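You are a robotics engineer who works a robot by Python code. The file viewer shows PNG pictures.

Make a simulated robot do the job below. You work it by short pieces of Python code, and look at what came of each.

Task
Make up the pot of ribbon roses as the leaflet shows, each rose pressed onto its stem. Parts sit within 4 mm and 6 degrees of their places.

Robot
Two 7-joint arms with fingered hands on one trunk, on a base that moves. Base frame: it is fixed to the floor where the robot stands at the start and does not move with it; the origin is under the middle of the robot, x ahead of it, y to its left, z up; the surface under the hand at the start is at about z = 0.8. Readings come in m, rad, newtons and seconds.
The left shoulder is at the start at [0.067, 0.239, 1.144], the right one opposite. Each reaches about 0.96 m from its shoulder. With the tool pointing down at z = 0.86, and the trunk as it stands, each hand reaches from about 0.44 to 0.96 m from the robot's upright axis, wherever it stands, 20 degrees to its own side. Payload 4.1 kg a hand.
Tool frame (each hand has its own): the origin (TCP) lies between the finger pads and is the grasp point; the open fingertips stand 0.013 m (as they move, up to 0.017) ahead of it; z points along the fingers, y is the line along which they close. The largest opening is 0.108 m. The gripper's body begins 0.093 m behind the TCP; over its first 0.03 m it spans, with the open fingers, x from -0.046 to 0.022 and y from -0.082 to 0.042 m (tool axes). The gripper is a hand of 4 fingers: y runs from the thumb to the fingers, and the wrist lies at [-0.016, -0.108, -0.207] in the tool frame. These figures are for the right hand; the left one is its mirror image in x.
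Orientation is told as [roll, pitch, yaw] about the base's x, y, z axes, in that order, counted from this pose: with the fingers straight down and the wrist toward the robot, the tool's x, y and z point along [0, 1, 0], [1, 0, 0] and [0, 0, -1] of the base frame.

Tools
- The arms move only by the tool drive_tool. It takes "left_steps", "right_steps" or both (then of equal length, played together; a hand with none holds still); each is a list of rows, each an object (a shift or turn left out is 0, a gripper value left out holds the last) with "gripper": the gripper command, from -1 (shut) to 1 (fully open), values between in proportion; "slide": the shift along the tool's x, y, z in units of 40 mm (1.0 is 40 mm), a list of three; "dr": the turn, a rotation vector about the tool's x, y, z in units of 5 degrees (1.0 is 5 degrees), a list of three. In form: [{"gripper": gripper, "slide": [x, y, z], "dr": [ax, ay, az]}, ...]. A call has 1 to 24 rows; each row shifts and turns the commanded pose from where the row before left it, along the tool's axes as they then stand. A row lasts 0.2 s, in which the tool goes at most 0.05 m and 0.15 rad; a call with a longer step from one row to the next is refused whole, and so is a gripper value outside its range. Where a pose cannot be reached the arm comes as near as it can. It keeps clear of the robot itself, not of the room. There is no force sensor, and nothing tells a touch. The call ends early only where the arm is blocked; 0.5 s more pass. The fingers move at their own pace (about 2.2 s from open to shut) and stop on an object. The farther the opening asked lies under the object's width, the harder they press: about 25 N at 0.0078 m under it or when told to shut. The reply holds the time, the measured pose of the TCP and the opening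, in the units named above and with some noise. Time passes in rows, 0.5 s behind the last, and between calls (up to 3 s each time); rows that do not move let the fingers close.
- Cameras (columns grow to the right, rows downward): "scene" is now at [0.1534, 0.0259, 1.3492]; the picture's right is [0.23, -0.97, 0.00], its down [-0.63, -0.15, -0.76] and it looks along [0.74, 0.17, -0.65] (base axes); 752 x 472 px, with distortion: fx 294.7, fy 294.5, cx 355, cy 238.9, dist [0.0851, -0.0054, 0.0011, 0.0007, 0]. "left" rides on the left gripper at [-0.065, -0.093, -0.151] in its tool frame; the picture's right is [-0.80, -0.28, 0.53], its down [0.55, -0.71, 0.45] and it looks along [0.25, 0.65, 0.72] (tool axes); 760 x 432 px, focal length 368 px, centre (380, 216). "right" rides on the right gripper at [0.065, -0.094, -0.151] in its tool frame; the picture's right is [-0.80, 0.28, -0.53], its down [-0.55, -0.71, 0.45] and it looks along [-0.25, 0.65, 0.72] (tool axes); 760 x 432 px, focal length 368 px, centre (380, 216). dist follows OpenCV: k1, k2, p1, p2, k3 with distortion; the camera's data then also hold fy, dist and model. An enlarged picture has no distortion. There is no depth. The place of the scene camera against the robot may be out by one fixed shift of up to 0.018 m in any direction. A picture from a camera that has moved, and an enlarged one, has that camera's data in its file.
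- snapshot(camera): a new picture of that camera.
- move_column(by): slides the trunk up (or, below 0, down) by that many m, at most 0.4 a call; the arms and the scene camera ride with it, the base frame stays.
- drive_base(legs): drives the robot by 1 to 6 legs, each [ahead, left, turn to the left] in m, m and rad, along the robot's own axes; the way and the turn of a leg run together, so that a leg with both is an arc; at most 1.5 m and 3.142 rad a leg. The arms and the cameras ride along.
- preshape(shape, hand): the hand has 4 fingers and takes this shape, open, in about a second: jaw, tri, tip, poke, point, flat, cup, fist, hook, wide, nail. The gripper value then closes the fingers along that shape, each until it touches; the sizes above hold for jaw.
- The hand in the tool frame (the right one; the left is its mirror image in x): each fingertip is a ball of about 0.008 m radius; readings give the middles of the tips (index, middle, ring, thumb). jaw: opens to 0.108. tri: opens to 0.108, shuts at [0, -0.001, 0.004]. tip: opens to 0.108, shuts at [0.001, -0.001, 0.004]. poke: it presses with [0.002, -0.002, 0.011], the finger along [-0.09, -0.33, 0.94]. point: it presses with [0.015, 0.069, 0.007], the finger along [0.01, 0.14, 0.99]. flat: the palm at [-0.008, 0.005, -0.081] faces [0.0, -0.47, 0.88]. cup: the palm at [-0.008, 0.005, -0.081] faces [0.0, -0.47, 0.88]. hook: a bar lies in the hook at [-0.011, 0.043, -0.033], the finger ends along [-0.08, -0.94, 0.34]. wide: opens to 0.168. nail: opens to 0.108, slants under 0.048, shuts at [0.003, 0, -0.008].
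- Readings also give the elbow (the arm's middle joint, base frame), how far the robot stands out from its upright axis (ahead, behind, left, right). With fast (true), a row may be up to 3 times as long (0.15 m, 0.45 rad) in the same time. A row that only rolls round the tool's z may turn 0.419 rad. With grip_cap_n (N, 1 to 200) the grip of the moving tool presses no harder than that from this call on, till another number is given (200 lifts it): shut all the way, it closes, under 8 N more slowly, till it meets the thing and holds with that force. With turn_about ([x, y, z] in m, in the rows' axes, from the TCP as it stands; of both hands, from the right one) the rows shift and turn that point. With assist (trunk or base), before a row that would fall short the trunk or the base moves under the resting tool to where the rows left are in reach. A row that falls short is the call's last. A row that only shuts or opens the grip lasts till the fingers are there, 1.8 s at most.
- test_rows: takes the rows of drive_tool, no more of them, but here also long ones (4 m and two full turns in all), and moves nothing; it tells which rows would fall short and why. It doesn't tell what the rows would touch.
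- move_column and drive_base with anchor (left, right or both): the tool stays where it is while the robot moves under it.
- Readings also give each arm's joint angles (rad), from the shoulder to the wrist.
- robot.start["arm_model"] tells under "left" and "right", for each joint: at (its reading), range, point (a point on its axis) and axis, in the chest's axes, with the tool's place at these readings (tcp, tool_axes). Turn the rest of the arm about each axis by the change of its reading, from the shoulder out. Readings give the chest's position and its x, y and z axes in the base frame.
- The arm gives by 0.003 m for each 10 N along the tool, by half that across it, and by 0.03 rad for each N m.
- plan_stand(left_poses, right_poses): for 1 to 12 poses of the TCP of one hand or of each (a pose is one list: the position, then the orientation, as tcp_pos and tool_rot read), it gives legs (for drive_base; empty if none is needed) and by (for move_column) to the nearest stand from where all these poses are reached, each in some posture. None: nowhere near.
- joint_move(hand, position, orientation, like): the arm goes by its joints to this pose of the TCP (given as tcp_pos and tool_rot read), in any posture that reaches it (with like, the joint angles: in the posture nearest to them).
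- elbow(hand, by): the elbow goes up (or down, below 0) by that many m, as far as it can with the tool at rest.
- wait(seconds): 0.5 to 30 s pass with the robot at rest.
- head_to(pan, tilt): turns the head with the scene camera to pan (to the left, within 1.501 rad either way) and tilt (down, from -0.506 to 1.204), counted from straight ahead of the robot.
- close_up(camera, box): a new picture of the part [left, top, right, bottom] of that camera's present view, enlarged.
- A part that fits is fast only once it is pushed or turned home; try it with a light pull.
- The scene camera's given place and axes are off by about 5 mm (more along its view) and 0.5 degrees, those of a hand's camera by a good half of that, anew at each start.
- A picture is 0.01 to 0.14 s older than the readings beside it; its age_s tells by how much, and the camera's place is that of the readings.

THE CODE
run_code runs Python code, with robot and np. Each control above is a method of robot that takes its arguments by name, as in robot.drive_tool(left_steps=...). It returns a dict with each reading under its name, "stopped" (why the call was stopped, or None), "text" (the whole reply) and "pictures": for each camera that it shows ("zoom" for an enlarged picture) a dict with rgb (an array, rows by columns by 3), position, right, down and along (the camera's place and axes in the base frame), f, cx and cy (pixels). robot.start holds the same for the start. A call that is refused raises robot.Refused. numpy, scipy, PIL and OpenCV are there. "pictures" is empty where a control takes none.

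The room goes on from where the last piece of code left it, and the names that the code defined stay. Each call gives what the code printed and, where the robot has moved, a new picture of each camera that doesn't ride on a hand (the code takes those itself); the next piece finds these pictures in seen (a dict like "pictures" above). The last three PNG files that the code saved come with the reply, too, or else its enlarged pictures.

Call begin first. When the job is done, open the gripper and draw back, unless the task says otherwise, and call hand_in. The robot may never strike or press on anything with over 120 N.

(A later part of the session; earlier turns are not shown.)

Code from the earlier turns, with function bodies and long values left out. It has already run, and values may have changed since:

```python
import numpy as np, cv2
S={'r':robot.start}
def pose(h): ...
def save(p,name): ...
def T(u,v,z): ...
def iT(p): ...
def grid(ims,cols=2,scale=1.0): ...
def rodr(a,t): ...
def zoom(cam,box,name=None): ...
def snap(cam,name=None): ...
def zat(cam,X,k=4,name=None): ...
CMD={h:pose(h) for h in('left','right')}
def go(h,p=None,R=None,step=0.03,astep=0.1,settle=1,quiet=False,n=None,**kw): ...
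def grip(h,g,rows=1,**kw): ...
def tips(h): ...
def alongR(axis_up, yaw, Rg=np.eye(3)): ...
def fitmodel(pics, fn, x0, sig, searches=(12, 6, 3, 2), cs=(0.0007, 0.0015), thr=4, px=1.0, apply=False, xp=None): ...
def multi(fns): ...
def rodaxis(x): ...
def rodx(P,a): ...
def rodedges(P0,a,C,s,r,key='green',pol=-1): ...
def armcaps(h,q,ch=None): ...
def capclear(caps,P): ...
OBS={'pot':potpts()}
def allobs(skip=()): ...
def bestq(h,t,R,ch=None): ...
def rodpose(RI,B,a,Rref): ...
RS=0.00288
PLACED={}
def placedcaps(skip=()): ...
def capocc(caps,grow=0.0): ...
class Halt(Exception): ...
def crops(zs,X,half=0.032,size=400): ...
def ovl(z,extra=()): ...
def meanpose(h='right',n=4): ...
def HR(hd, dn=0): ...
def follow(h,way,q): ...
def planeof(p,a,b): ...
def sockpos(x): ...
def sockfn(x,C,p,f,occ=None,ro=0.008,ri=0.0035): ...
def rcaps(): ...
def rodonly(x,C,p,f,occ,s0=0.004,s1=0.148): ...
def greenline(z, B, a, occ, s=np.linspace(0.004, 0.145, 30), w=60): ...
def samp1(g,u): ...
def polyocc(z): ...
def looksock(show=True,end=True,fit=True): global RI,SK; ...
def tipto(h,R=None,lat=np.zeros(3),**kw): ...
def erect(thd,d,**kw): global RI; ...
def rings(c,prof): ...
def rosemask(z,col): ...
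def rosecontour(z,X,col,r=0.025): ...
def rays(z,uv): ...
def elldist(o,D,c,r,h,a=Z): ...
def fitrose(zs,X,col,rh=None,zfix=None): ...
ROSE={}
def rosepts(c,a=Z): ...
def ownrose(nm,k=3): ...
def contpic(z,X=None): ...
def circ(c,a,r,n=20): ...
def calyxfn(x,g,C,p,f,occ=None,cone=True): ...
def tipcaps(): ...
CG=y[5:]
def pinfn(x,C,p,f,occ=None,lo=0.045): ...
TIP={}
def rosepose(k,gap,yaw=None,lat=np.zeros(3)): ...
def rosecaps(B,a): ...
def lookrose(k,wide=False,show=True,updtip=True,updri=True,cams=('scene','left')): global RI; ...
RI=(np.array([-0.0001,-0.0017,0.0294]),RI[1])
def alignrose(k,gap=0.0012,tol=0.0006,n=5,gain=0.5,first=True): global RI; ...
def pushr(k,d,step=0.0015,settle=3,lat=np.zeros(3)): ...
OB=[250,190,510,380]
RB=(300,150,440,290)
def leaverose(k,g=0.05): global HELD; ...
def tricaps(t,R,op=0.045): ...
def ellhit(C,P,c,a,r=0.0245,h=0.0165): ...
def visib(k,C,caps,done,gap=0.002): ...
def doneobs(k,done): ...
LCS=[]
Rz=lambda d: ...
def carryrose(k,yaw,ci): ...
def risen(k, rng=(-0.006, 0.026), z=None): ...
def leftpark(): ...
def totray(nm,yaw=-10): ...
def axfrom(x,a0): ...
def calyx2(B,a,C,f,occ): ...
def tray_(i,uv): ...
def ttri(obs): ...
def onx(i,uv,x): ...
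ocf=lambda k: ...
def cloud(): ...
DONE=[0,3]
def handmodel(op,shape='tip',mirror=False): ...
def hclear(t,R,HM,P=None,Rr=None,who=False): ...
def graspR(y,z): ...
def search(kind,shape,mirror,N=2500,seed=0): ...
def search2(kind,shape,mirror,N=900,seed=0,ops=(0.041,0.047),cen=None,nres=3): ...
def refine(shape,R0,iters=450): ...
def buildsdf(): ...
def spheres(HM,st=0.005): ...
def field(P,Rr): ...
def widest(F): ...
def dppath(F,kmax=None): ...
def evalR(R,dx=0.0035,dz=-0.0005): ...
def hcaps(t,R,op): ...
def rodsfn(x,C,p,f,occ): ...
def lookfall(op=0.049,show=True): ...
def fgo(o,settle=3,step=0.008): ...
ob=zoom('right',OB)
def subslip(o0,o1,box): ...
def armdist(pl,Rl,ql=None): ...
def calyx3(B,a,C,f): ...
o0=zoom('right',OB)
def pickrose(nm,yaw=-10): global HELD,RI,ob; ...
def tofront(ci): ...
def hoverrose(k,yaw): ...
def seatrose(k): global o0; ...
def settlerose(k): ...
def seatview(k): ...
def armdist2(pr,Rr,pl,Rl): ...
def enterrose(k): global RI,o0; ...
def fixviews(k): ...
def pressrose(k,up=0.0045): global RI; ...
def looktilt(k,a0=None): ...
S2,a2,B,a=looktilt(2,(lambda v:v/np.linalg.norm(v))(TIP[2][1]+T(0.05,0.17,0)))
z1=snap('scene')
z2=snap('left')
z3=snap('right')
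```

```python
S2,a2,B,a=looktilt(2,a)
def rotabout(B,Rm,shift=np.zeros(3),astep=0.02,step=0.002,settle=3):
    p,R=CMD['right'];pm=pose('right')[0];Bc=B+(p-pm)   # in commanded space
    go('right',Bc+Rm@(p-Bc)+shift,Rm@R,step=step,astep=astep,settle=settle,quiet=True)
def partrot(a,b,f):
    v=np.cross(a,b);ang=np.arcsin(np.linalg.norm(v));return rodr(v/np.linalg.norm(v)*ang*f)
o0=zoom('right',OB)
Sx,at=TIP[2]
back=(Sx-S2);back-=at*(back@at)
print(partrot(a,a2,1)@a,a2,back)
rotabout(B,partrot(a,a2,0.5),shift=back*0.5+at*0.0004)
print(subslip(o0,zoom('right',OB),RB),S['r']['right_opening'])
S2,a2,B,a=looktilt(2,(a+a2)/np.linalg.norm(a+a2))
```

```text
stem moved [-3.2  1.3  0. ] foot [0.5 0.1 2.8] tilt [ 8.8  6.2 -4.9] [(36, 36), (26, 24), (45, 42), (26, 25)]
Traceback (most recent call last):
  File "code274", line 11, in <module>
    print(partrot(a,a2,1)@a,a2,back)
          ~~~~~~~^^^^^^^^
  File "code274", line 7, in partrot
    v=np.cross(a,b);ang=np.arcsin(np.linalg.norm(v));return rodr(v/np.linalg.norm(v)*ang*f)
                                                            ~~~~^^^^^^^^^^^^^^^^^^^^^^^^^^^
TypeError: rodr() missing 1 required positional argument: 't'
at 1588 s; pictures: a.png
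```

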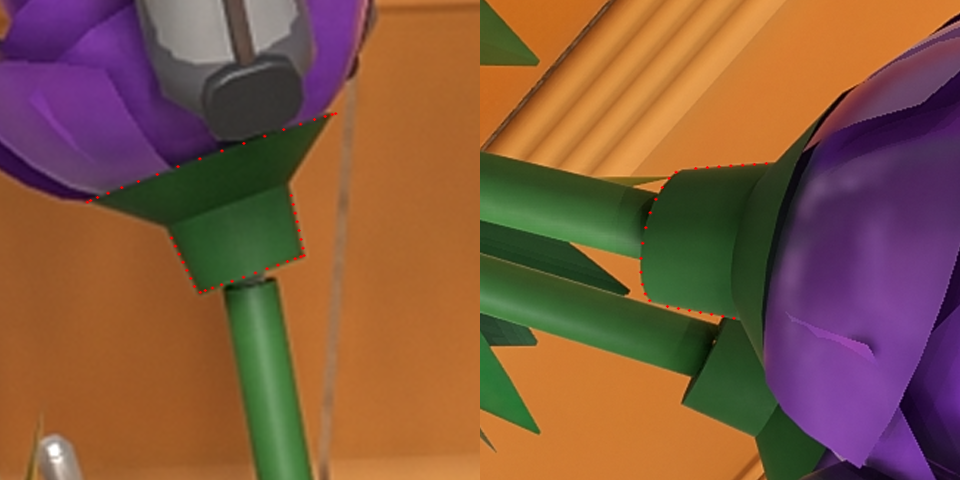

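```python
def partrot(a,b,f):
    v=np.cross(a,b);ang=np.arcsin(np.linalg.norm(v));return rodr(v/np.linalg.norm(v),ang*f)
print(partrot(a,a2,1)@a,a2,back)
assert np.linalg.norm(partrot(a,a2,1)@a-a2)<1e-3
rotabout(B,partrot(a,a2,0.5),shift=back*0.5+at*0.0004)
print(subslip(o0,zoom('right',OB),RB),S['r']['right_opening'])
S2,a2,B,a=looktilt(2,(a+a2)/np.linalg.norm(a+a2))
```

```text
[0.2216 0.2261 0.9486] [0.2216 0.2261 0.9486] [ 0.0032 -0.0008 -0.0007]
(-2.3, 2.5, 0.95) 0.0381
stem moved [-3.3  1.   0. ] foot [0.5 0.1 2.4] tilt [ 3.8  3.6 -2. ] [(36, 36), (26, 25), (45, 38), (26, 26)]
at 1590 s; pictures: scene, a.png
```

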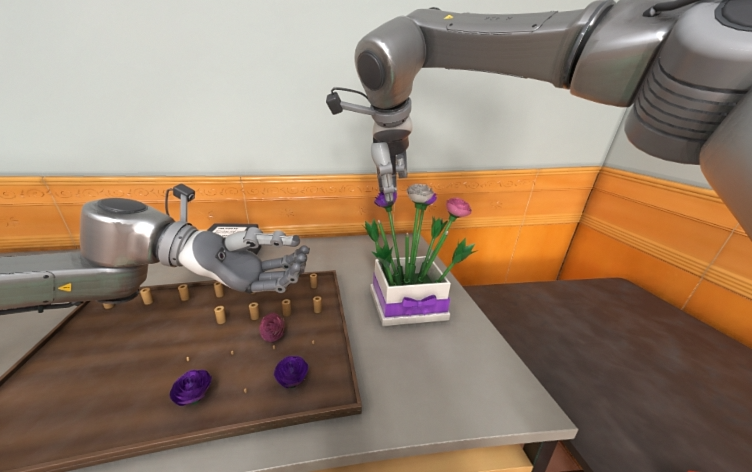

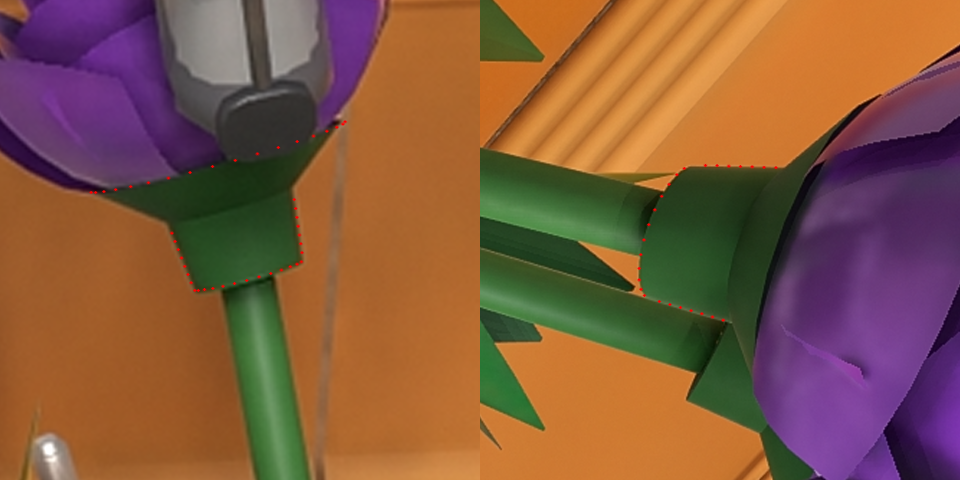

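```python
Sx,at=TIP[2]
back=(Sx-S2);back-=at*(back@at)
rotabout(B,partrot(a,a2,0.9),shift=back*0.4+at*0.0002)
print(subslip(o0,zoom('right',OB),RB),S['r']['right_opening'])
S2,a2,B,a=looktilt(2,(a+a2)/np.linalg.norm(a+a2))
save(zoom('right',OB)['rgb'],'b.png')
```

```text
(-2.1, 2.7, 0.94) 0.0384
stem moved [-2.1  0.4  0. ] foot [0.3 0.1 2.1] tilt [ 1.   1.3 -0.5] [(36, 36), (26, 26), (41, 35), (27, 27)]
at 1592 s; pictures: scene, a.png, b.png
```

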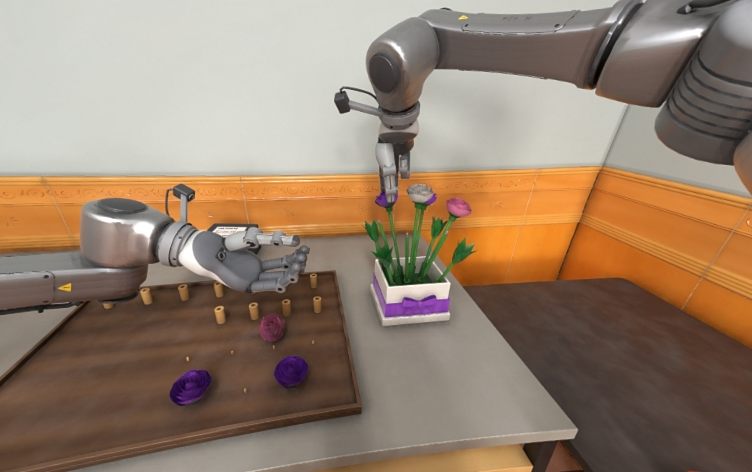

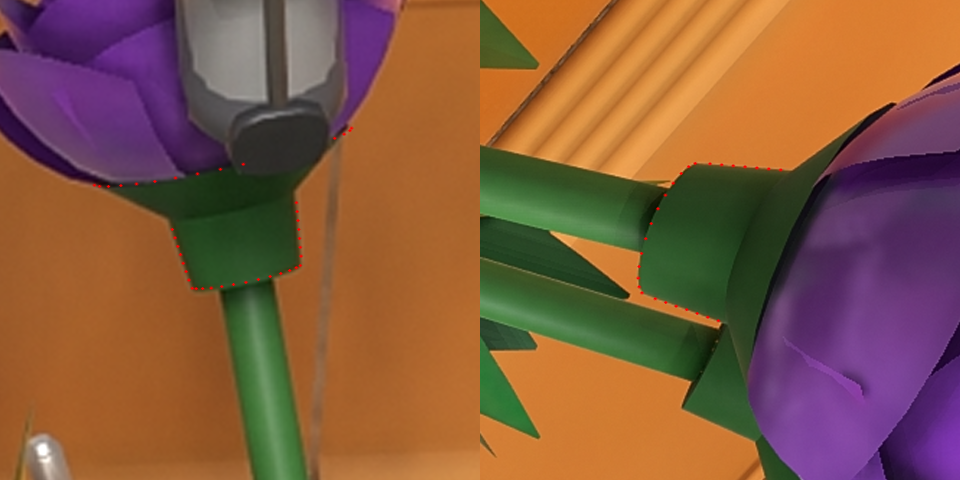

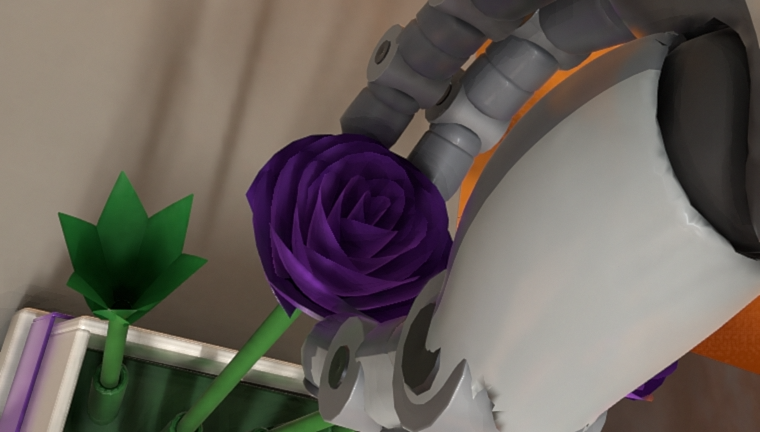

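```python
o0=zoom('right',OB);cr=[]
for i in range(3):
    dv=pushr(2,0.0015,settle=2);sl=subslip(o0,zoom('right',OB),RB)
    S2,a2,B,a=looktilt(2,a2);print('  push dv',dv,sl,S['r']['right_opening'],risen(2)[0]);cr.append(fixviews(2))
    if np.hypot(*sl[:2])>8: break
save(np.vstack(cr),'b.png')
```

```text
stem moved [-1.7  0.3  0. ] foot [0.2 0.2 1.8] tilt [ 1.1 -0.4 -0.3] [(36, 36), (26, 26), (42, 35), (45, 38)]
  push dv -0.3 (1.1, -1.0, 0.98) 0.0389 [9.2, -0.2]
stem moved [-1.9  0.5  0. ] foot [0.5 0.2 1.6] tilt [ 0.2 -1.5  0.2] [(36, 36), (26, 26), (38, 35), (45, 38)]
  push dv -0.2 (4.0, -3.2, 0.97) 0.0387 [9.4, -6.0]
stem moved [-2.5  1.6  0. ] foot [0.6 0.3 2. ] tilt [ 0.2 -1.5  0.2] [(36, 36), (26, 25), (35, 34), (45, 38)]
  push dv -0.9 (5.5, -6.9, 0.88) 0.0322 [10.2, -6.0]
at 1596 s; pictures: scene, a.png, b.png
```

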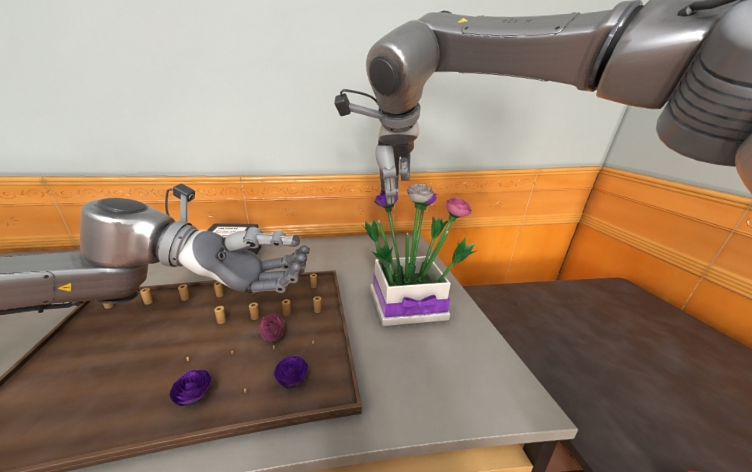

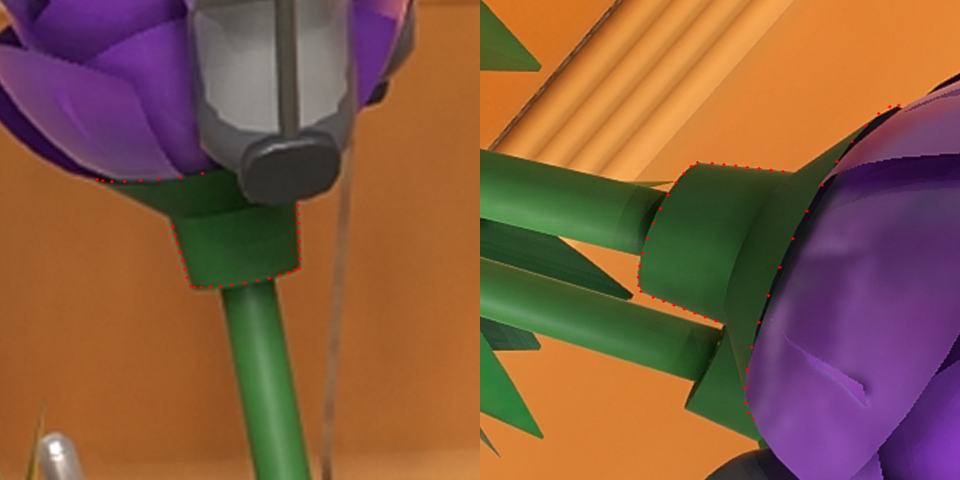

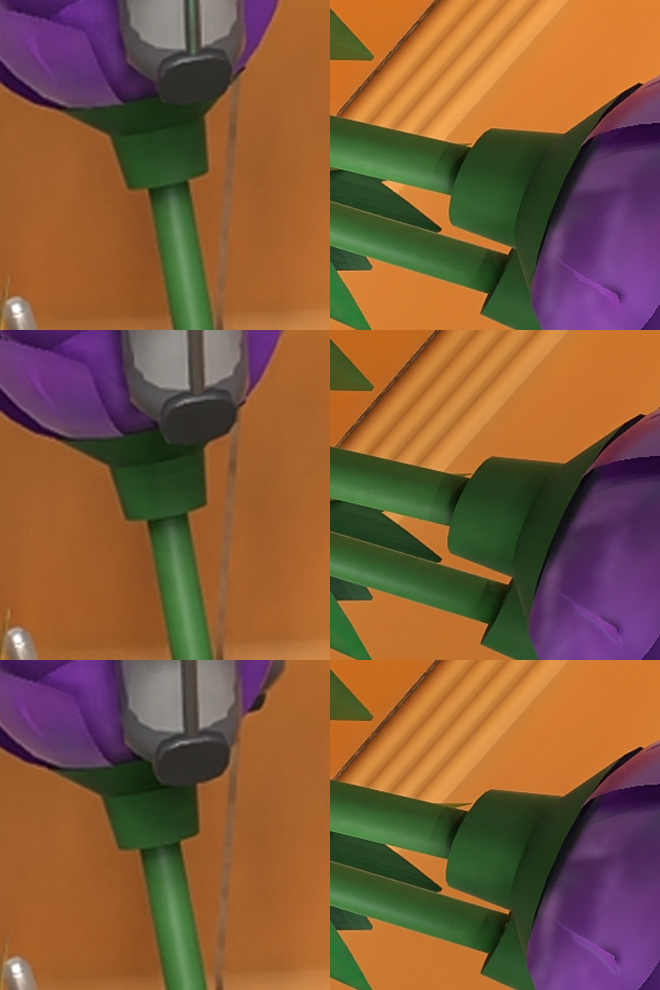

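```python
cr=[fixviews(2)]
print(S['r']['right_opening'],tips('right').round(1).tolist())
for i in range(3):
    dv=pushr(2,-0.002,settle=2);sl=subslip(o0,zoom('right',OB),RB)
    S2,a2,B,a=looktilt(2,a2);print('  pull dv',dv,sl,S['r']['right_opening']);cr.append(fixviews(2))
    if (B-S2)@a2>0.0045: break
save(np.vstack(cr),'b.png')
```

```text
0.0322 [[9.2, 23.4, 5.2], [-9.7, 21.1, 3.4], [-26.6, -4.9, -71.0], [-2.5, -24.6, 3.5]]
stem moved [-3.1  2.1  0. ] foot [1.  0.6 3.3] tilt [ 0.  -1.6  0.3] [(36, 36), (26, 24), (36, 35), (45, 38)]
  pull dv -1.4 (3.2, -3.6, 0.83) 0.0316
stem moved [-3.2  2.6  0. ] foot [1.4 0.9 4.8] tilt [ 0.1 -1.5  0.2] [(36, 36), (26, 24), (36, 34), (45, 36)]
  pull dv -1.7 (2.1, -3.2, 0.82) 0.0309
at 1599 s; pictures: scene, a.png, b.png
```

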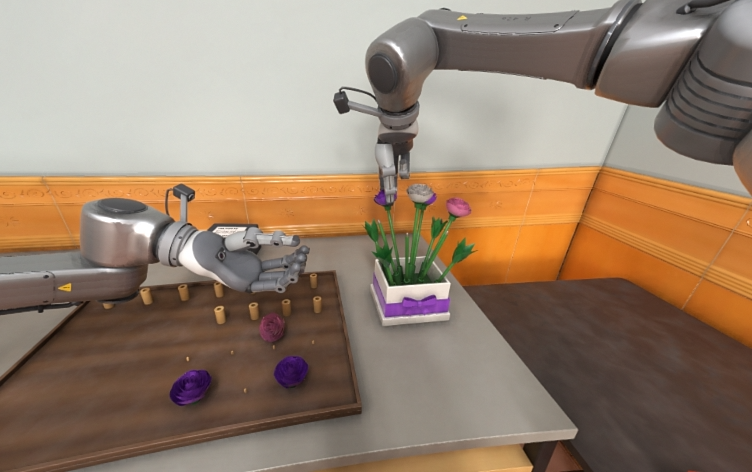

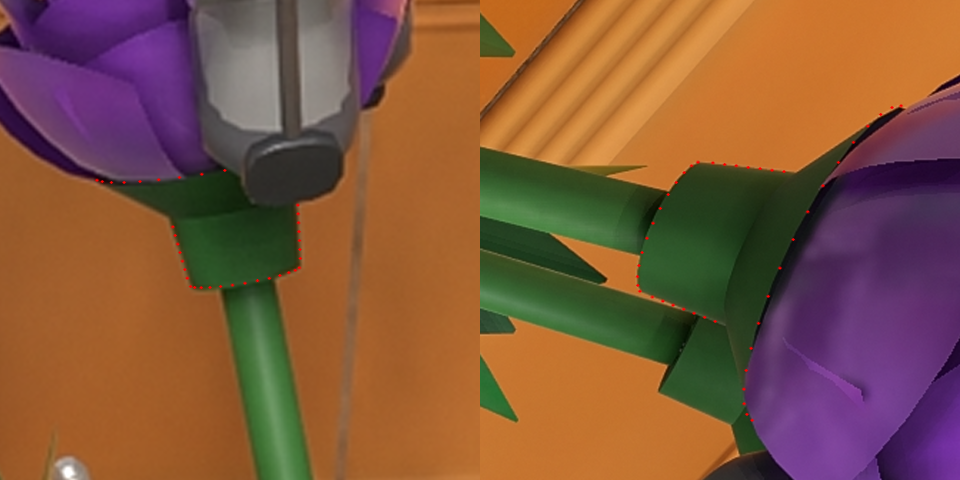

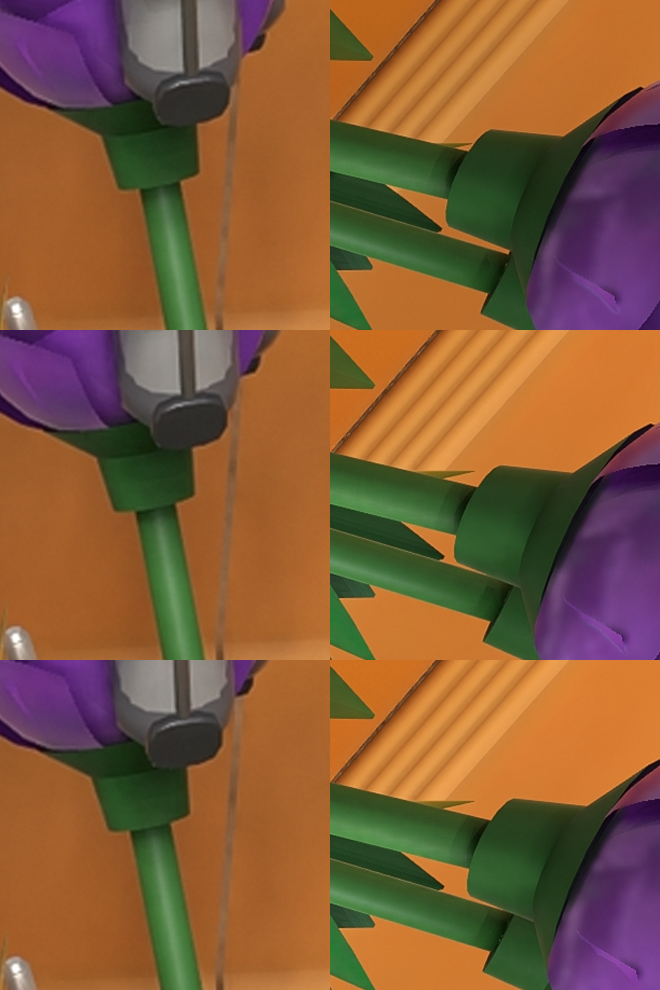

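```python
pushr(2,0.003,settle=1)
grip('right',0.041/0.054-1,rows=2);grip('right',0.05,rows=3)
S2,a2,B,a=looktilt(2,a2)
print(S['r']['right_opening'],tips('right').round(1).tolist())
save(grid([zoom('right',OB)['rgb'],zat('scene',TIP[2][0]+TIP[2][1]*0.02,4)['rgb'][:432,:752],zat('left',TIP[2][0]+TIP[2][1]*0.02,3)['rgb']],2,0.7),'b.png')
```

```text
stem moved [-1.3  0.6  0. ] foot [0.6 0.2 1.8] tilt [ 0.2 -1.5  0.2] [(36, 36), (26, 26), (33, 27), (45, 38)]
0.0544 [[10.1, 36.1, 4.8], [-8.4, 36.0, 3.5], [-27.4, -6.8, -60.1], [-2.5, -36.4, 2.9]]
at 1603 s; pictures: scene, a.png, b.png
```

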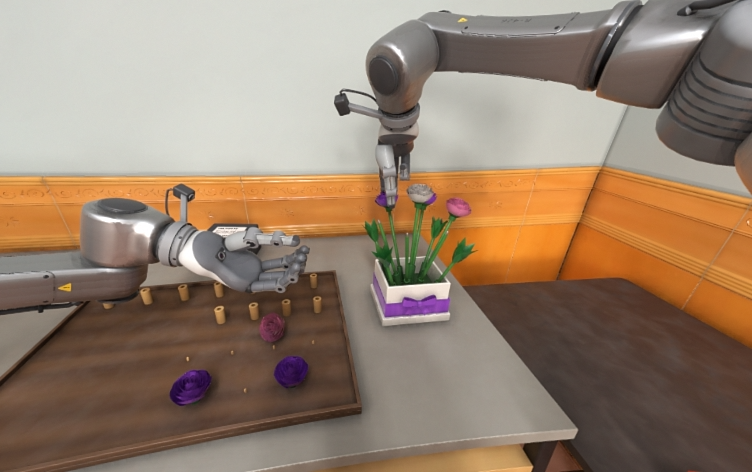

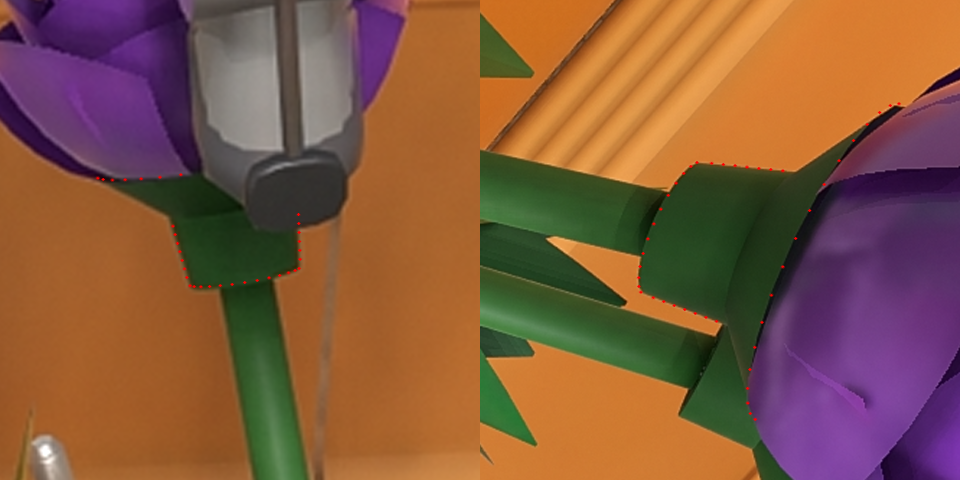

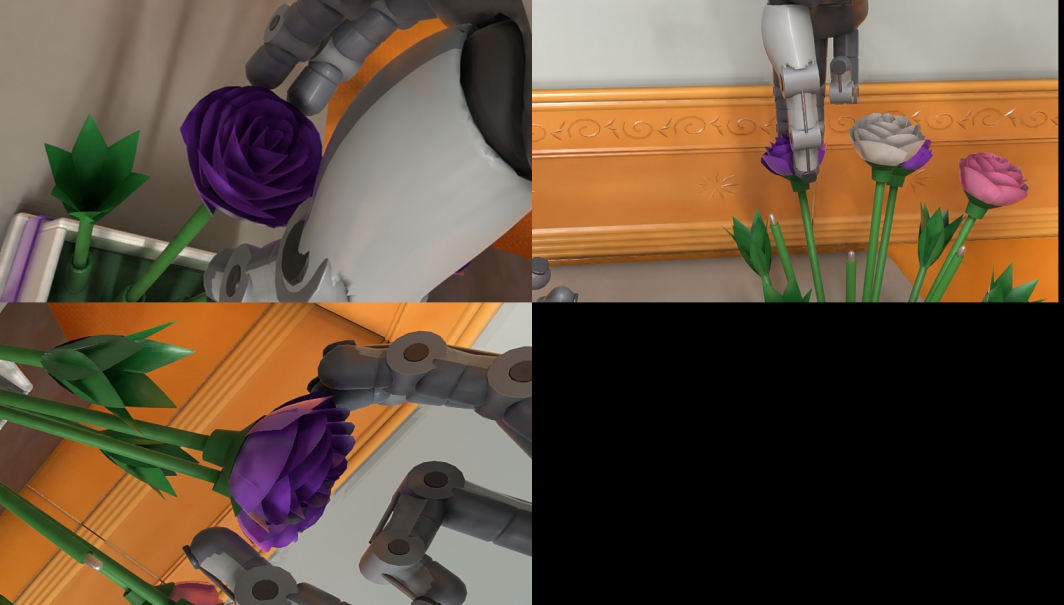

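```python
pushr(2,-0.012,step=0.004,settle=1)
leaverose(2);DONE.append(2)
save(seatview(2),'a.png')
save(zat('scene',TIP[0][0]-[0,0,0.05],2.5)['rgb'],'b.png')
```

```text
open 0.0544
dev right [-0.   2.9 -1.2] [ 0. -0.  3.]
2 foot 118.9 mm above the mouth, lean 1.7 [(76, 73), (67, 53)]
at 1607 s; pictures: scene, a.png, b.png
```

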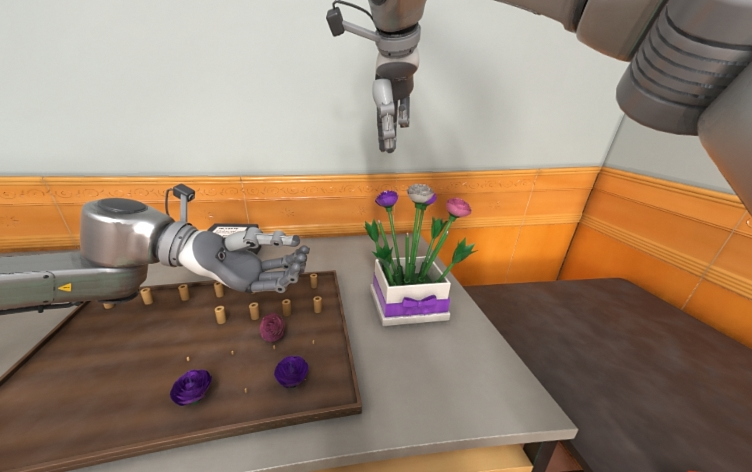

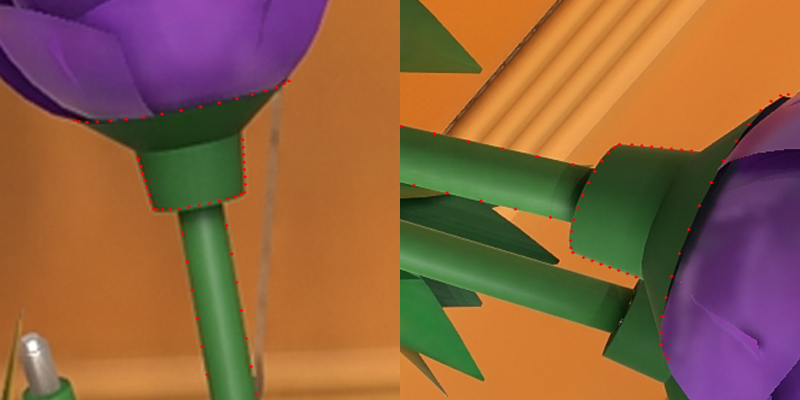

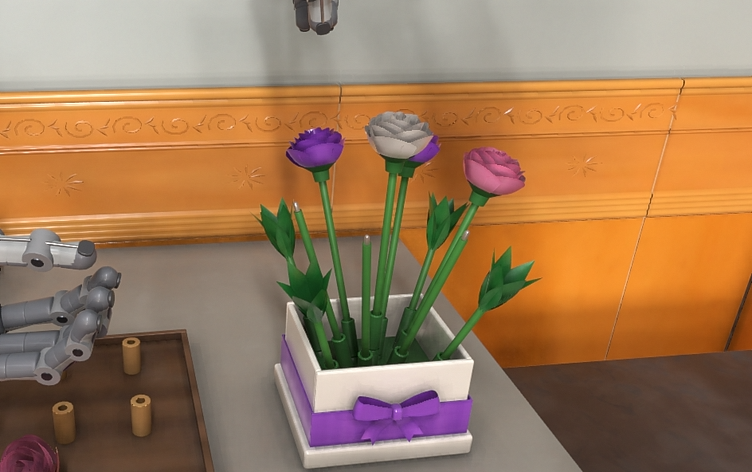

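```python
print(ROSE, list(OBS.keys()), list(PLACED.keys()))
for k in(5,6,1): print(k,iT(TIP[k][0]).round(4),iT(TIP[k][1]).round(3))
leftpark()
```

```text
{'G': ('grey', array([0.548 , 0.0897, 0.837 ])), 'P1': ('purple', array([0.563 , 0.0255, 0.837 ])), 'P2': ('purple', array([0.5332, 0.1538, 0.837 ])), 'K1': ('pink', array([0.5186, 0.2178, 0.837 ])), 'P3': ('purple', array([0.4828, 0.0408, 0.837 ])), 'K2': ('pink', array([0.4678, 0.1048, 0.837 ])), 'P4': ('purple', array([0.4527, 0.1688, 0.837 ]))} ['pot', 'L7', 'L10', 'L8', 'L9', 'S3', 'S4', 'S2', 'S1', 'leaflet', 'S5', 'S6', 'box', 'S0', 'P3', 'P4', 'R0', 'R3', 'sock', 'K1', 'R4', 'R2'] ['L7', 'L10', 'L8', 'L9', 'S3', 'S4', 'S2', 'S1', 'S5', 'S6', 'S0', 'R0', 'R3', 'R4', 'R2']
5 [ 0.5893 -0.3262  0.988 ] [-0.273 -0.171  0.947]
6 [ 0.5891 -0.2587  0.989 ] [-0.273  0.157  0.949]
1 [ 0.6472 -0.2244  0.9896] [0.008 0.321 0.947]
at 1612 s; pictures: scene
```

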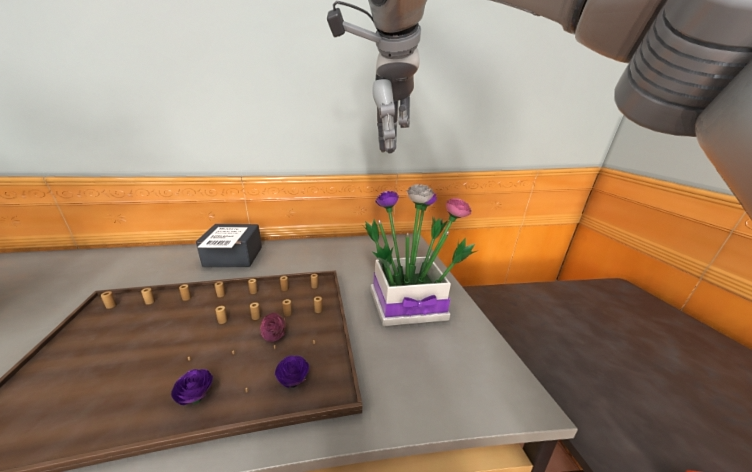

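```python
RI0=(np.array([0,0,0.030]),np.array([0,0,-1.]))
Csc=snap('scene')['position']
def evalyaw(k,done,yaws,RI_=RI0):
    Sx,a=TIP[k]
    O=np.vstack([allobs(['S%d'%k])]+[rosepts(TIP[j][0]+TIP[j][1]*0.0285,TIP[j][1]) for j in done])
    for y in yaws:
        p,R=rodpose(RI_,Sx-a*0.003,a,alongR(a,y));b=bestq('right',p,R);b2=bestq('right',p+a*0.09,R)
        if b is None or b2 is None: print(k,y,'unreach');continue
        caps=tricaps(p,R,0.057)+armcaps('right',b[1]);p2=p+a*0.012;c2=tricaps(p2,R,0.043)+armcaps('right',b[1])
        print(k,y,'margin %.2f %.2f'%(b[0],b2[0]),'clear %.1f'%(capclear(caps,O)*1000),'scene',np.round(visib(k,Csc,c2,done),2),[ (np.round(visib(k,L[0],c2,done),2).tolist(),armdist2(p,R,L[1],L[2])) for L in LCS[:4]])
evalyaw(5,[0,2,3,4],[-70,-45,-20,0,20])
evalyaw(6,[0,2,3,4,5],[-45,-20,0,20,40])
evalyaw(1,[0,2,3,4,5,6],[-45,-30,-15,0,20])
```

```text
5 -70 margin 0.36 0.27 clear 12.1 scene [1. 1.] [([1.0, 0.75], 212), ([1.0, 1.0], 213), ([1.0, 1.0], 196), ([1.0, 0.0], 191)]
5 -45 margin 0.48 0.39 clear 5.2 scene [0.64 1.  ] [([1.0, 0.75], 223), ([1.0, 1.0], 221), ([1.0, 1.0], 204), ([1.0, 0.0], 196)]
5 -20 margin 0.49 0.59 clear 4.9 scene [0.73 1.  ] [([1.0, 0.75], 238), ([1.0, 1.0], 236), ([1.0, 1.0], 215), ([1.0, 0.0], 207)]
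5 0 margin 0.50 0.60 clear 6.4 scene [1. 1.] [([1.0, 0.75], 240), ([1.0, 1.0], 247), ([1.0, 1.0], 226), ([1.0, 0.0], 217)]
5 20 margin 0.41 0.29 clear 3.9 scene [1. 1.] [([1.0, 0.75], 227), ([1.0, 1.0], 236), ([1.0, 1.0], 224), ([1.0, 0.0], 225)]
6 -45 margin 0.37 0.31 clear 2.7 scene [0.55 1.  ] [([1.0, 1.0], 127), ([1.0, 1.0], 116), ([1.0, 0.88], 105), ([1.0, 0.75], 109)]
6 -20 margin 0.48 0.41 clear 2.9 scene [0.   0.75] [([1.0, 1.0], 165), ([1.0, 1.0], 147), ([1.0, 0.88], 122), ([1.0, 0.75], 112)]
6 0 margin 0.51 0.55 clear 6.4 scene [0.27 0.88] [([1.0, 1.0], 158), ([1.0, 1.0], 169), ([1.0, 0.88], 150), ([1.0, 0.75], 133)]
6 20 margin 0.54 0.56 clear 12.8 scene [0.64 1.  ] [([1.0, 1.0], 141), ([1.0, 1.0], 153), ([1.0, 0.88], 149), ([1.0, 0.75], 156)]
6 40 margin 0.15 0.11 clear 20.2 scene [0.64 1.  ] [([1.0, 1.0], 127), ([1.0, 1.0], 136), ([1.0, 0.88], 133), ([1.0, 0.75], 142)]
1 -45 margin 0.32 0.25 clear 5.7 scene [1. 1.] [([1.0, 1.0], 52), ([1.0, 1.0], 67), ([1.0, 1.0], 91), ([1.0, 1.0], 110)]
1 -30 margin 0.38 0.32 clear 5.3 scene [1. 1.] [([1.0, 1.0], 63), ([1.0, 1.0], 70), ([1.0, 1.0], 86), ([1.0, 1.0], 114)]
1 -15 margin 0.45 0.38 clear 5.2 scene [0.91 1.  ] [([1.0, 1.0], 82), ([1.0, 1.0], 81), ([1.0, 1.0], 89), ([1.0, 1.0], 108)]
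1 0 margin 0.53 0.44 clear 6.2 scene [0.91 1.  ] [([1.0, 1.0], 105), ([1.0, 1.0], 101), ([1.0, 1.0], 100), ([1.0, 1.0], 114)]
1 20 margin 0.35 0.24 clear 8.1 scene [1. 1.] [([0.91, 1.0], 102), ([1.0, 1.0], 130), ([1.0, 1.0], 125), ([1.0, 1.0], 131)]
at 1612 s; pictures: none, as the robot has not moved
```

```python
totray('P3',-10);pickrose('P3',-10)
```

```text
[ 0.4804 -0.0603  0.837 ] [-0.1  0.7 31.8] [0.42]
[0.2 0.9 2. ] [0.81]
0.0407 [[9.9, 26.8, 4.4], [-9.2, 28.8, 3.9], [-1.6, -28.8, 2.6]] (2.1, -2.8, 0.94)
creep (-0.1, 0.2, 0.99) 0.0404
(-1.0, 0.1, 0.72)
at 1635 s; pictures: scene, b.png
```

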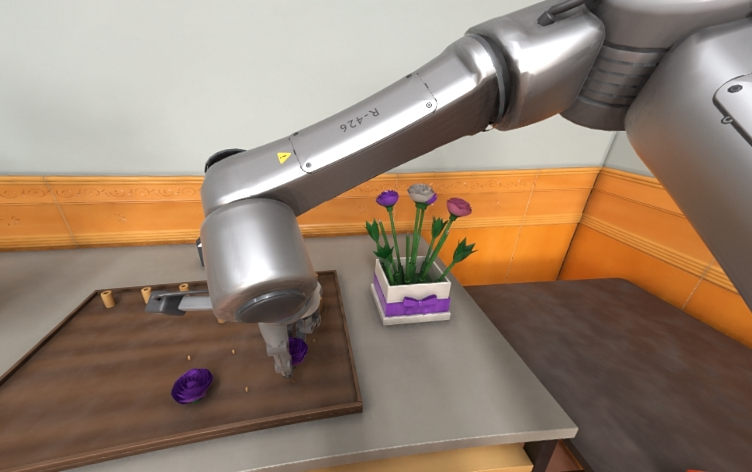

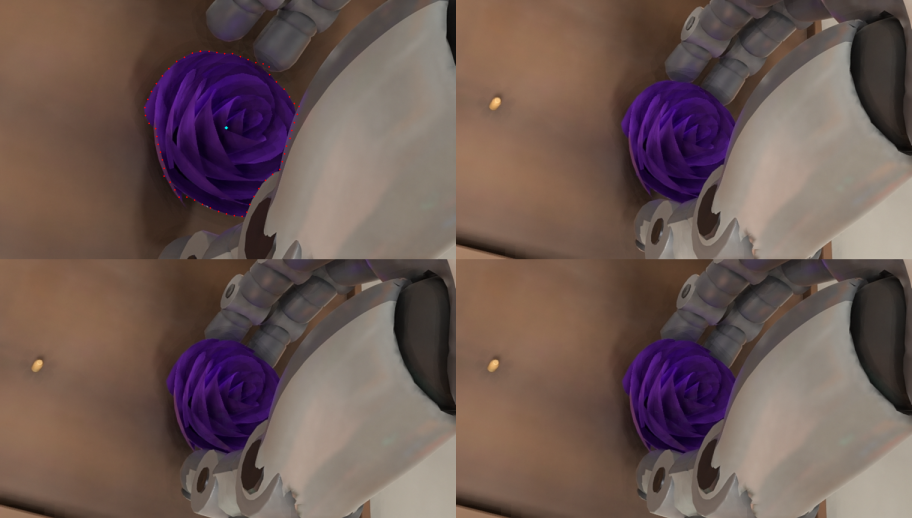

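```python
sl=tofront(1)
save(grid([ob['rgb'],zoom('right',OB)['rgb']],2,0.7),'b.png')
```

```text
arms 231
slip (1.0, -0.7, 0.74) 0.0393
at 1645 s; pictures: scene, b.png
```

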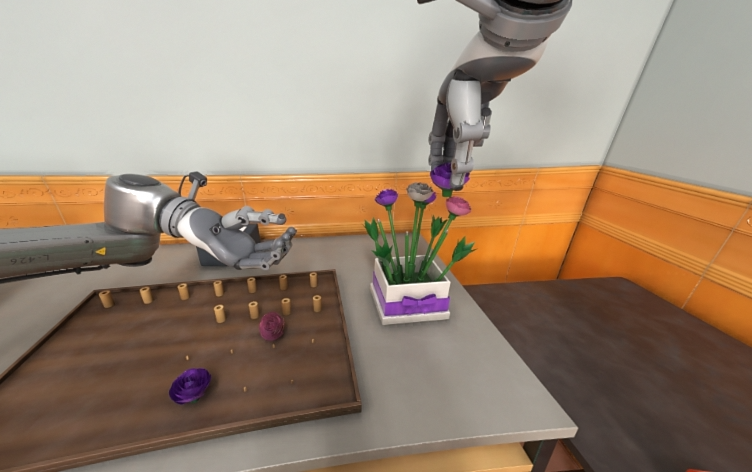

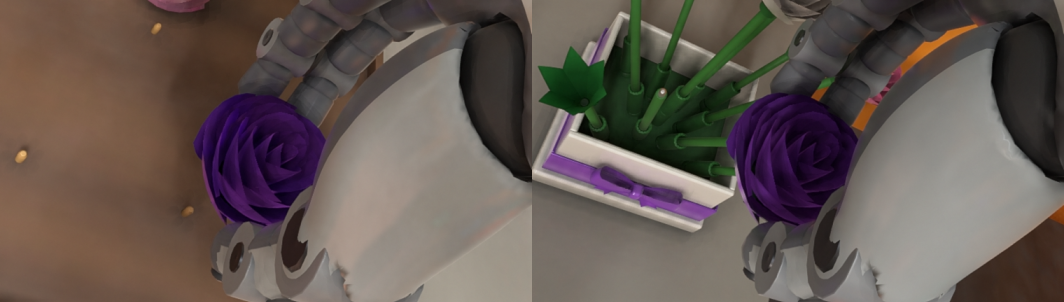

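```python
print(hoverrose(5,-70));print(RI)
```

```text
[ 2.253  1.241 -1.758  1.806 -1.555  1.663 -0.939] (1.5, -0.9, 0.75)
gap 9.17 lat [-0.46 -1.73 -0.42] |1.84| rose tilt [ 0.5 -1.4 -0.1] tipmove [-0.1  0.4  0.2] [(74, 63), (93, 72)] RI [-1.   0.8 32.7]
(np.float64(0.009170685370506523), array([-0.0001, -0.0018, -0.0004]))
(array([-0.001 ,  0.0008,  0.0327]), array([ 0.,  0., -1.]))
at 1652 s; pictures: scene, a.png
```

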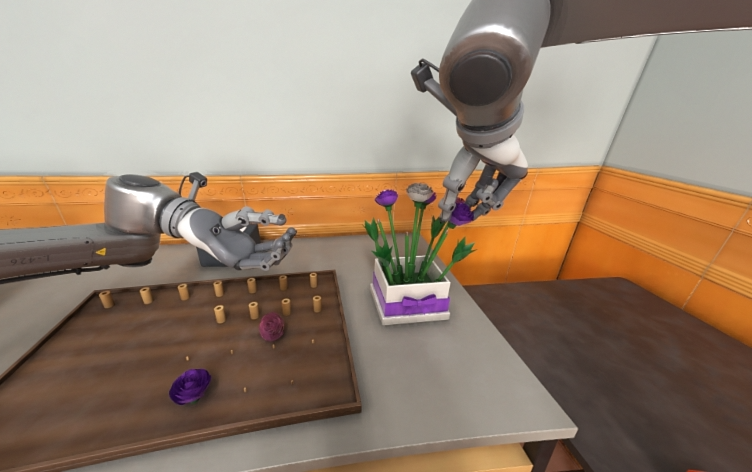

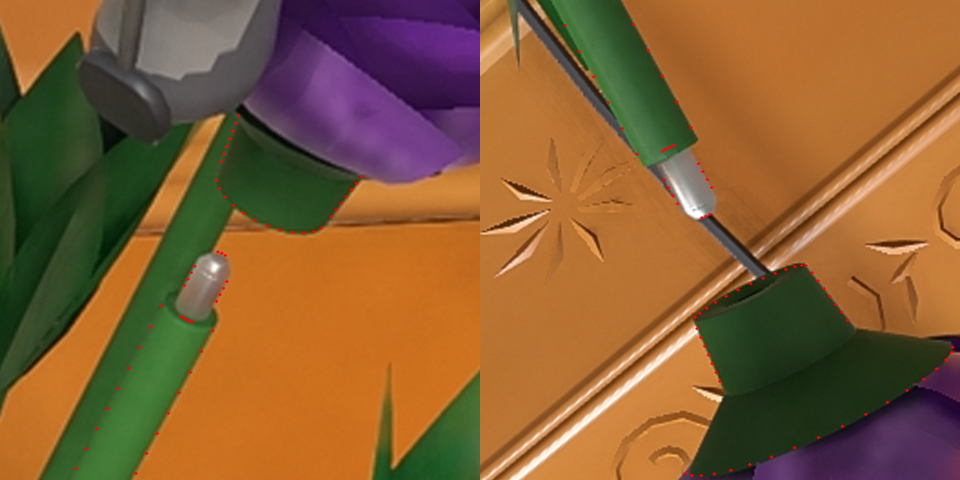

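```python
g=enterrose(5)
```

```text
gap 4.17 lat [0.57 0.02 0.17] |0.59| rose tilt [ 0.  -0.2 -0. ] tipmove [-0.   0.   0.1] [(74, 68), (94, 33)] RI [-0.4  0.9 32.4]
gap 0.65 lat [-0.08 -0.37 -0.08] |0.39| rose tilt [ 0.1 -0.2 -0. ] tipmove [ 0.1 -0.  -0.2] [(71, 64), (91, 34)] RI [-0.6  1.4 33.2]
gap -1.41 lat [-1.08  0.62 -0.22] |1.26| rose tilt [-0.1 -0.  -0. ] tipmove [ 0.5 -0.2 -0.2] [(63, 58), (87, 8)] RI [-0.9  0.6 31.9]
   dv -0.9 (0.8, -0.2, 0.98)
gap 1.33 lat [-0.84  0.92 -0.1 ] |1.25| rose tilt [-0.   0.3  0. ] tipmove [ 0.  -0.4 -0.1] [(71, 64), (91, 32)] RI [-1.1  0.4 32.7]
gap 1.34 lat [-0.05 -0.03 -0.02] |0.07| rose tilt [ 0. -0. -0.] tipmove [-0.  -0.1 -0. ] [(71, 64), (91, 33)] RI [-0.9  0.8 32.6]
gap -2.59 lat [ 0.14 -0.1   0.03] |0.17| rose tilt [0.1 0.  0. ] tipmove [ 0.   0.  -0.1] [(63, 56), (85, 29)] RI [-0.8  0.9 32.3]
   dv -1.4 (0.7, -0.5, 0.96)
gap -5.67 lat [0.09 0.09 0.04] |0.14| rose tilt [0.2 0.2 0.1] tipmove [-0.2 -0.1 -0. ] [(58, 47), (83, 29)] RI [-1.   0.8 32.6]
   dv -1.0 (0.7, -0.2, 0.98)
at 1666 s; pictures: scene, a.png
```

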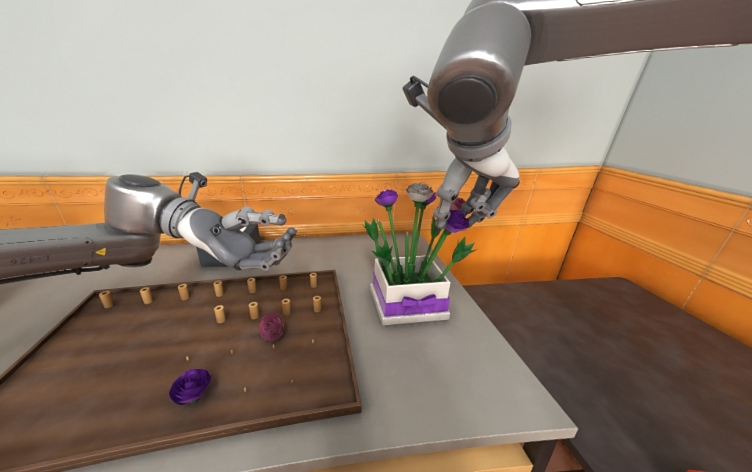

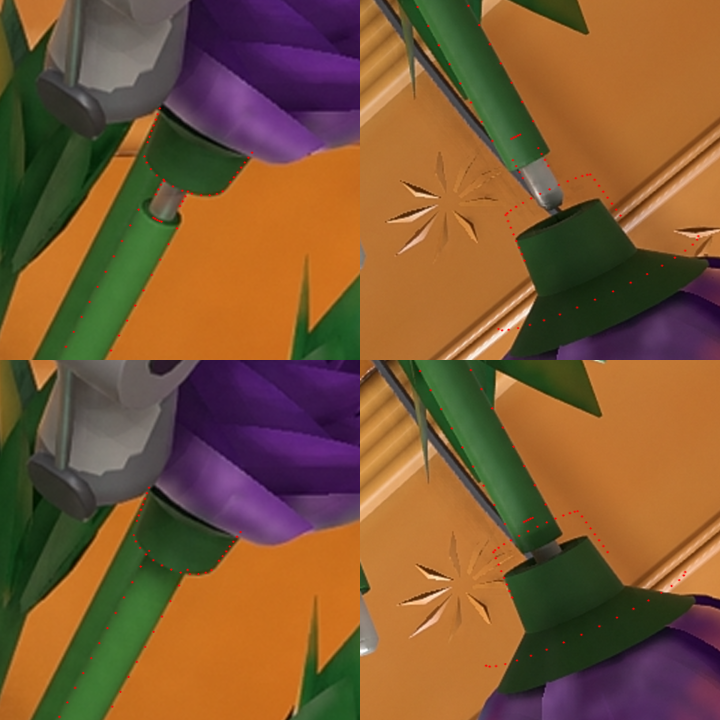

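```python
cr=[]
for i in range(2):
    dv=pushr(5,0.0017,settle=2);sl=subslip(o0,zoom('right',OB),RB);print('  push dv',dv,sl,S['r']['right_opening']);cr.append(fixviews(5))
    if np.hypot(*sl[:2])>6: break
save(np.vstack(cr),'b.png')
```

```text
push dv -0.6 (1.3, -0.2, 0.96) 0.0401
  push dv 0.5 (2.1, -0.8, 0.97) 0.0392
at 1668 s; pictures: scene, b.png
```

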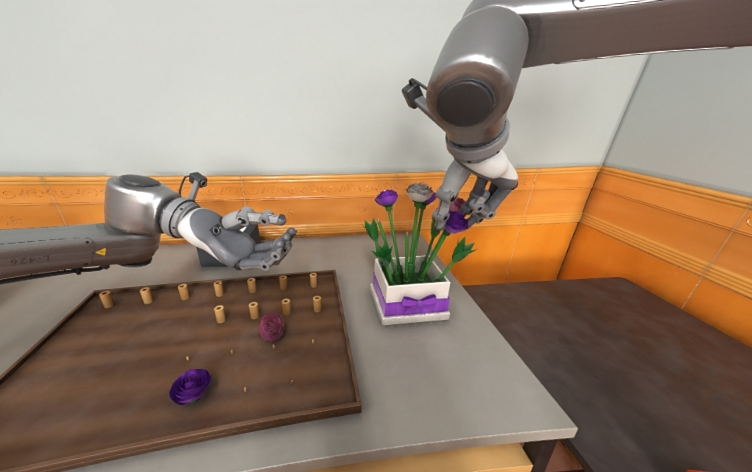

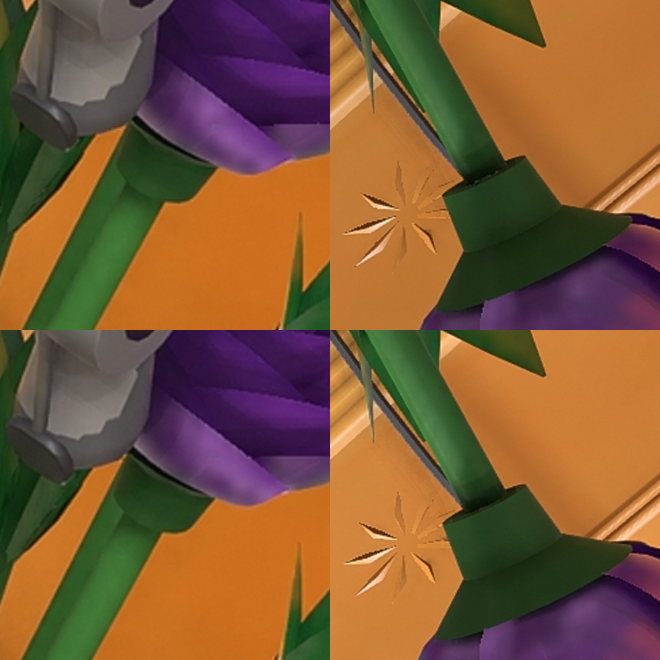

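```python
cr=[]
for d in (0.003,0.002):
    dv=pushr(5,-d,settle=2);sl=subslip(o0,zoom('right',OB),RB);print('  pull dv',dv,sl,S['r']['right_opening']);cr.append(fixviews(5))
save(np.vstack(cr),'b.png')
```

```text
pull dv -0.7 (1.8, -0.2, 0.96) 0.04
  pull dv -1.4 (2.1, -0.4, 0.95) 0.0399
at 1671 s; pictures: scene, b.png
```

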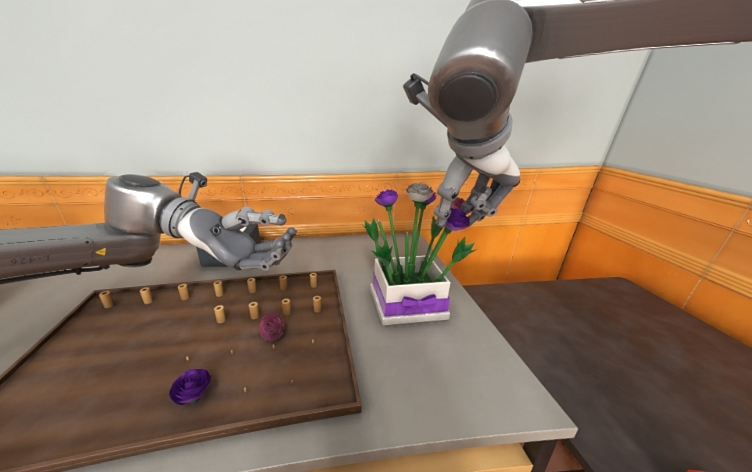

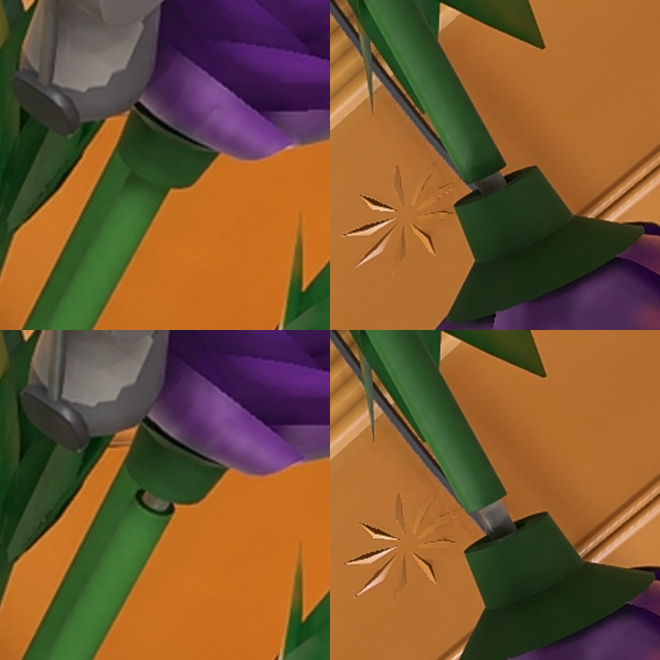

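```python
cr=[]
pushr(5,0.005,settle=1)
for i in range(2):
    dv=pushr(5,0.0012,settle=2);sl=subslip(o0,zoom('right',OB),RB);print('  push dv',dv,sl,S['r']['right_opening']);cr.append(fixviews(5))
    if np.hypot(*sl[:2])>5: break
save(np.vstack(cr),'b.png')
```

```text
push dv -1.6 (10.3, -0.5, 0.8) 0.0357
at 1673 s; pictures: scene, b.png
```

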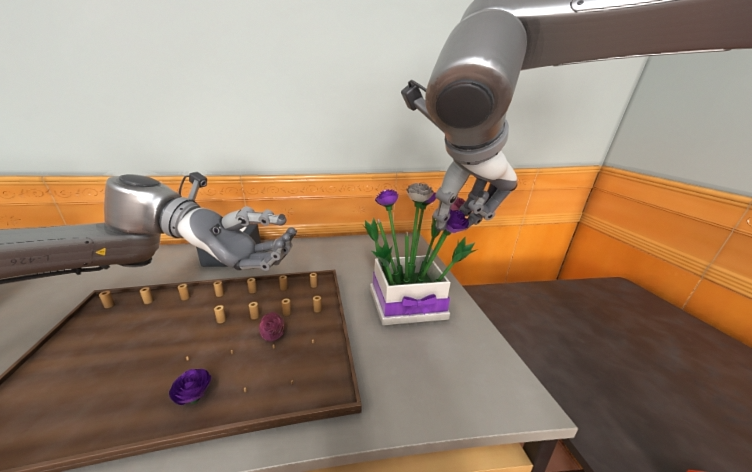

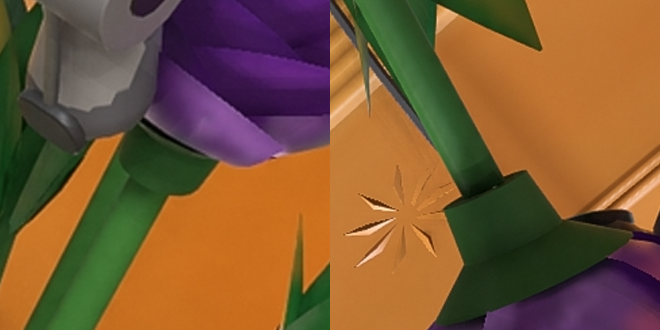

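```python
cr=[fixviews(5)]
for d in (0.003,):
    dv=pushr(5,-d,settle=2);sl=subslip(o0,zoom('right',OB),RB);print('  pull dv',dv,sl,S['r']['right_opening']);cr.append(fixviews(5))
save(np.vstack(cr),'b.png');print(risen(5)[0])
save(zoom('right',OB)['rgb'],'a.png')
```

```text
pull dv -2.1 (9.7, 0.2, 0.78) 0.0336
[17.4, -6.0]
at 1675 s; pictures: scene, b.png, a.png
```

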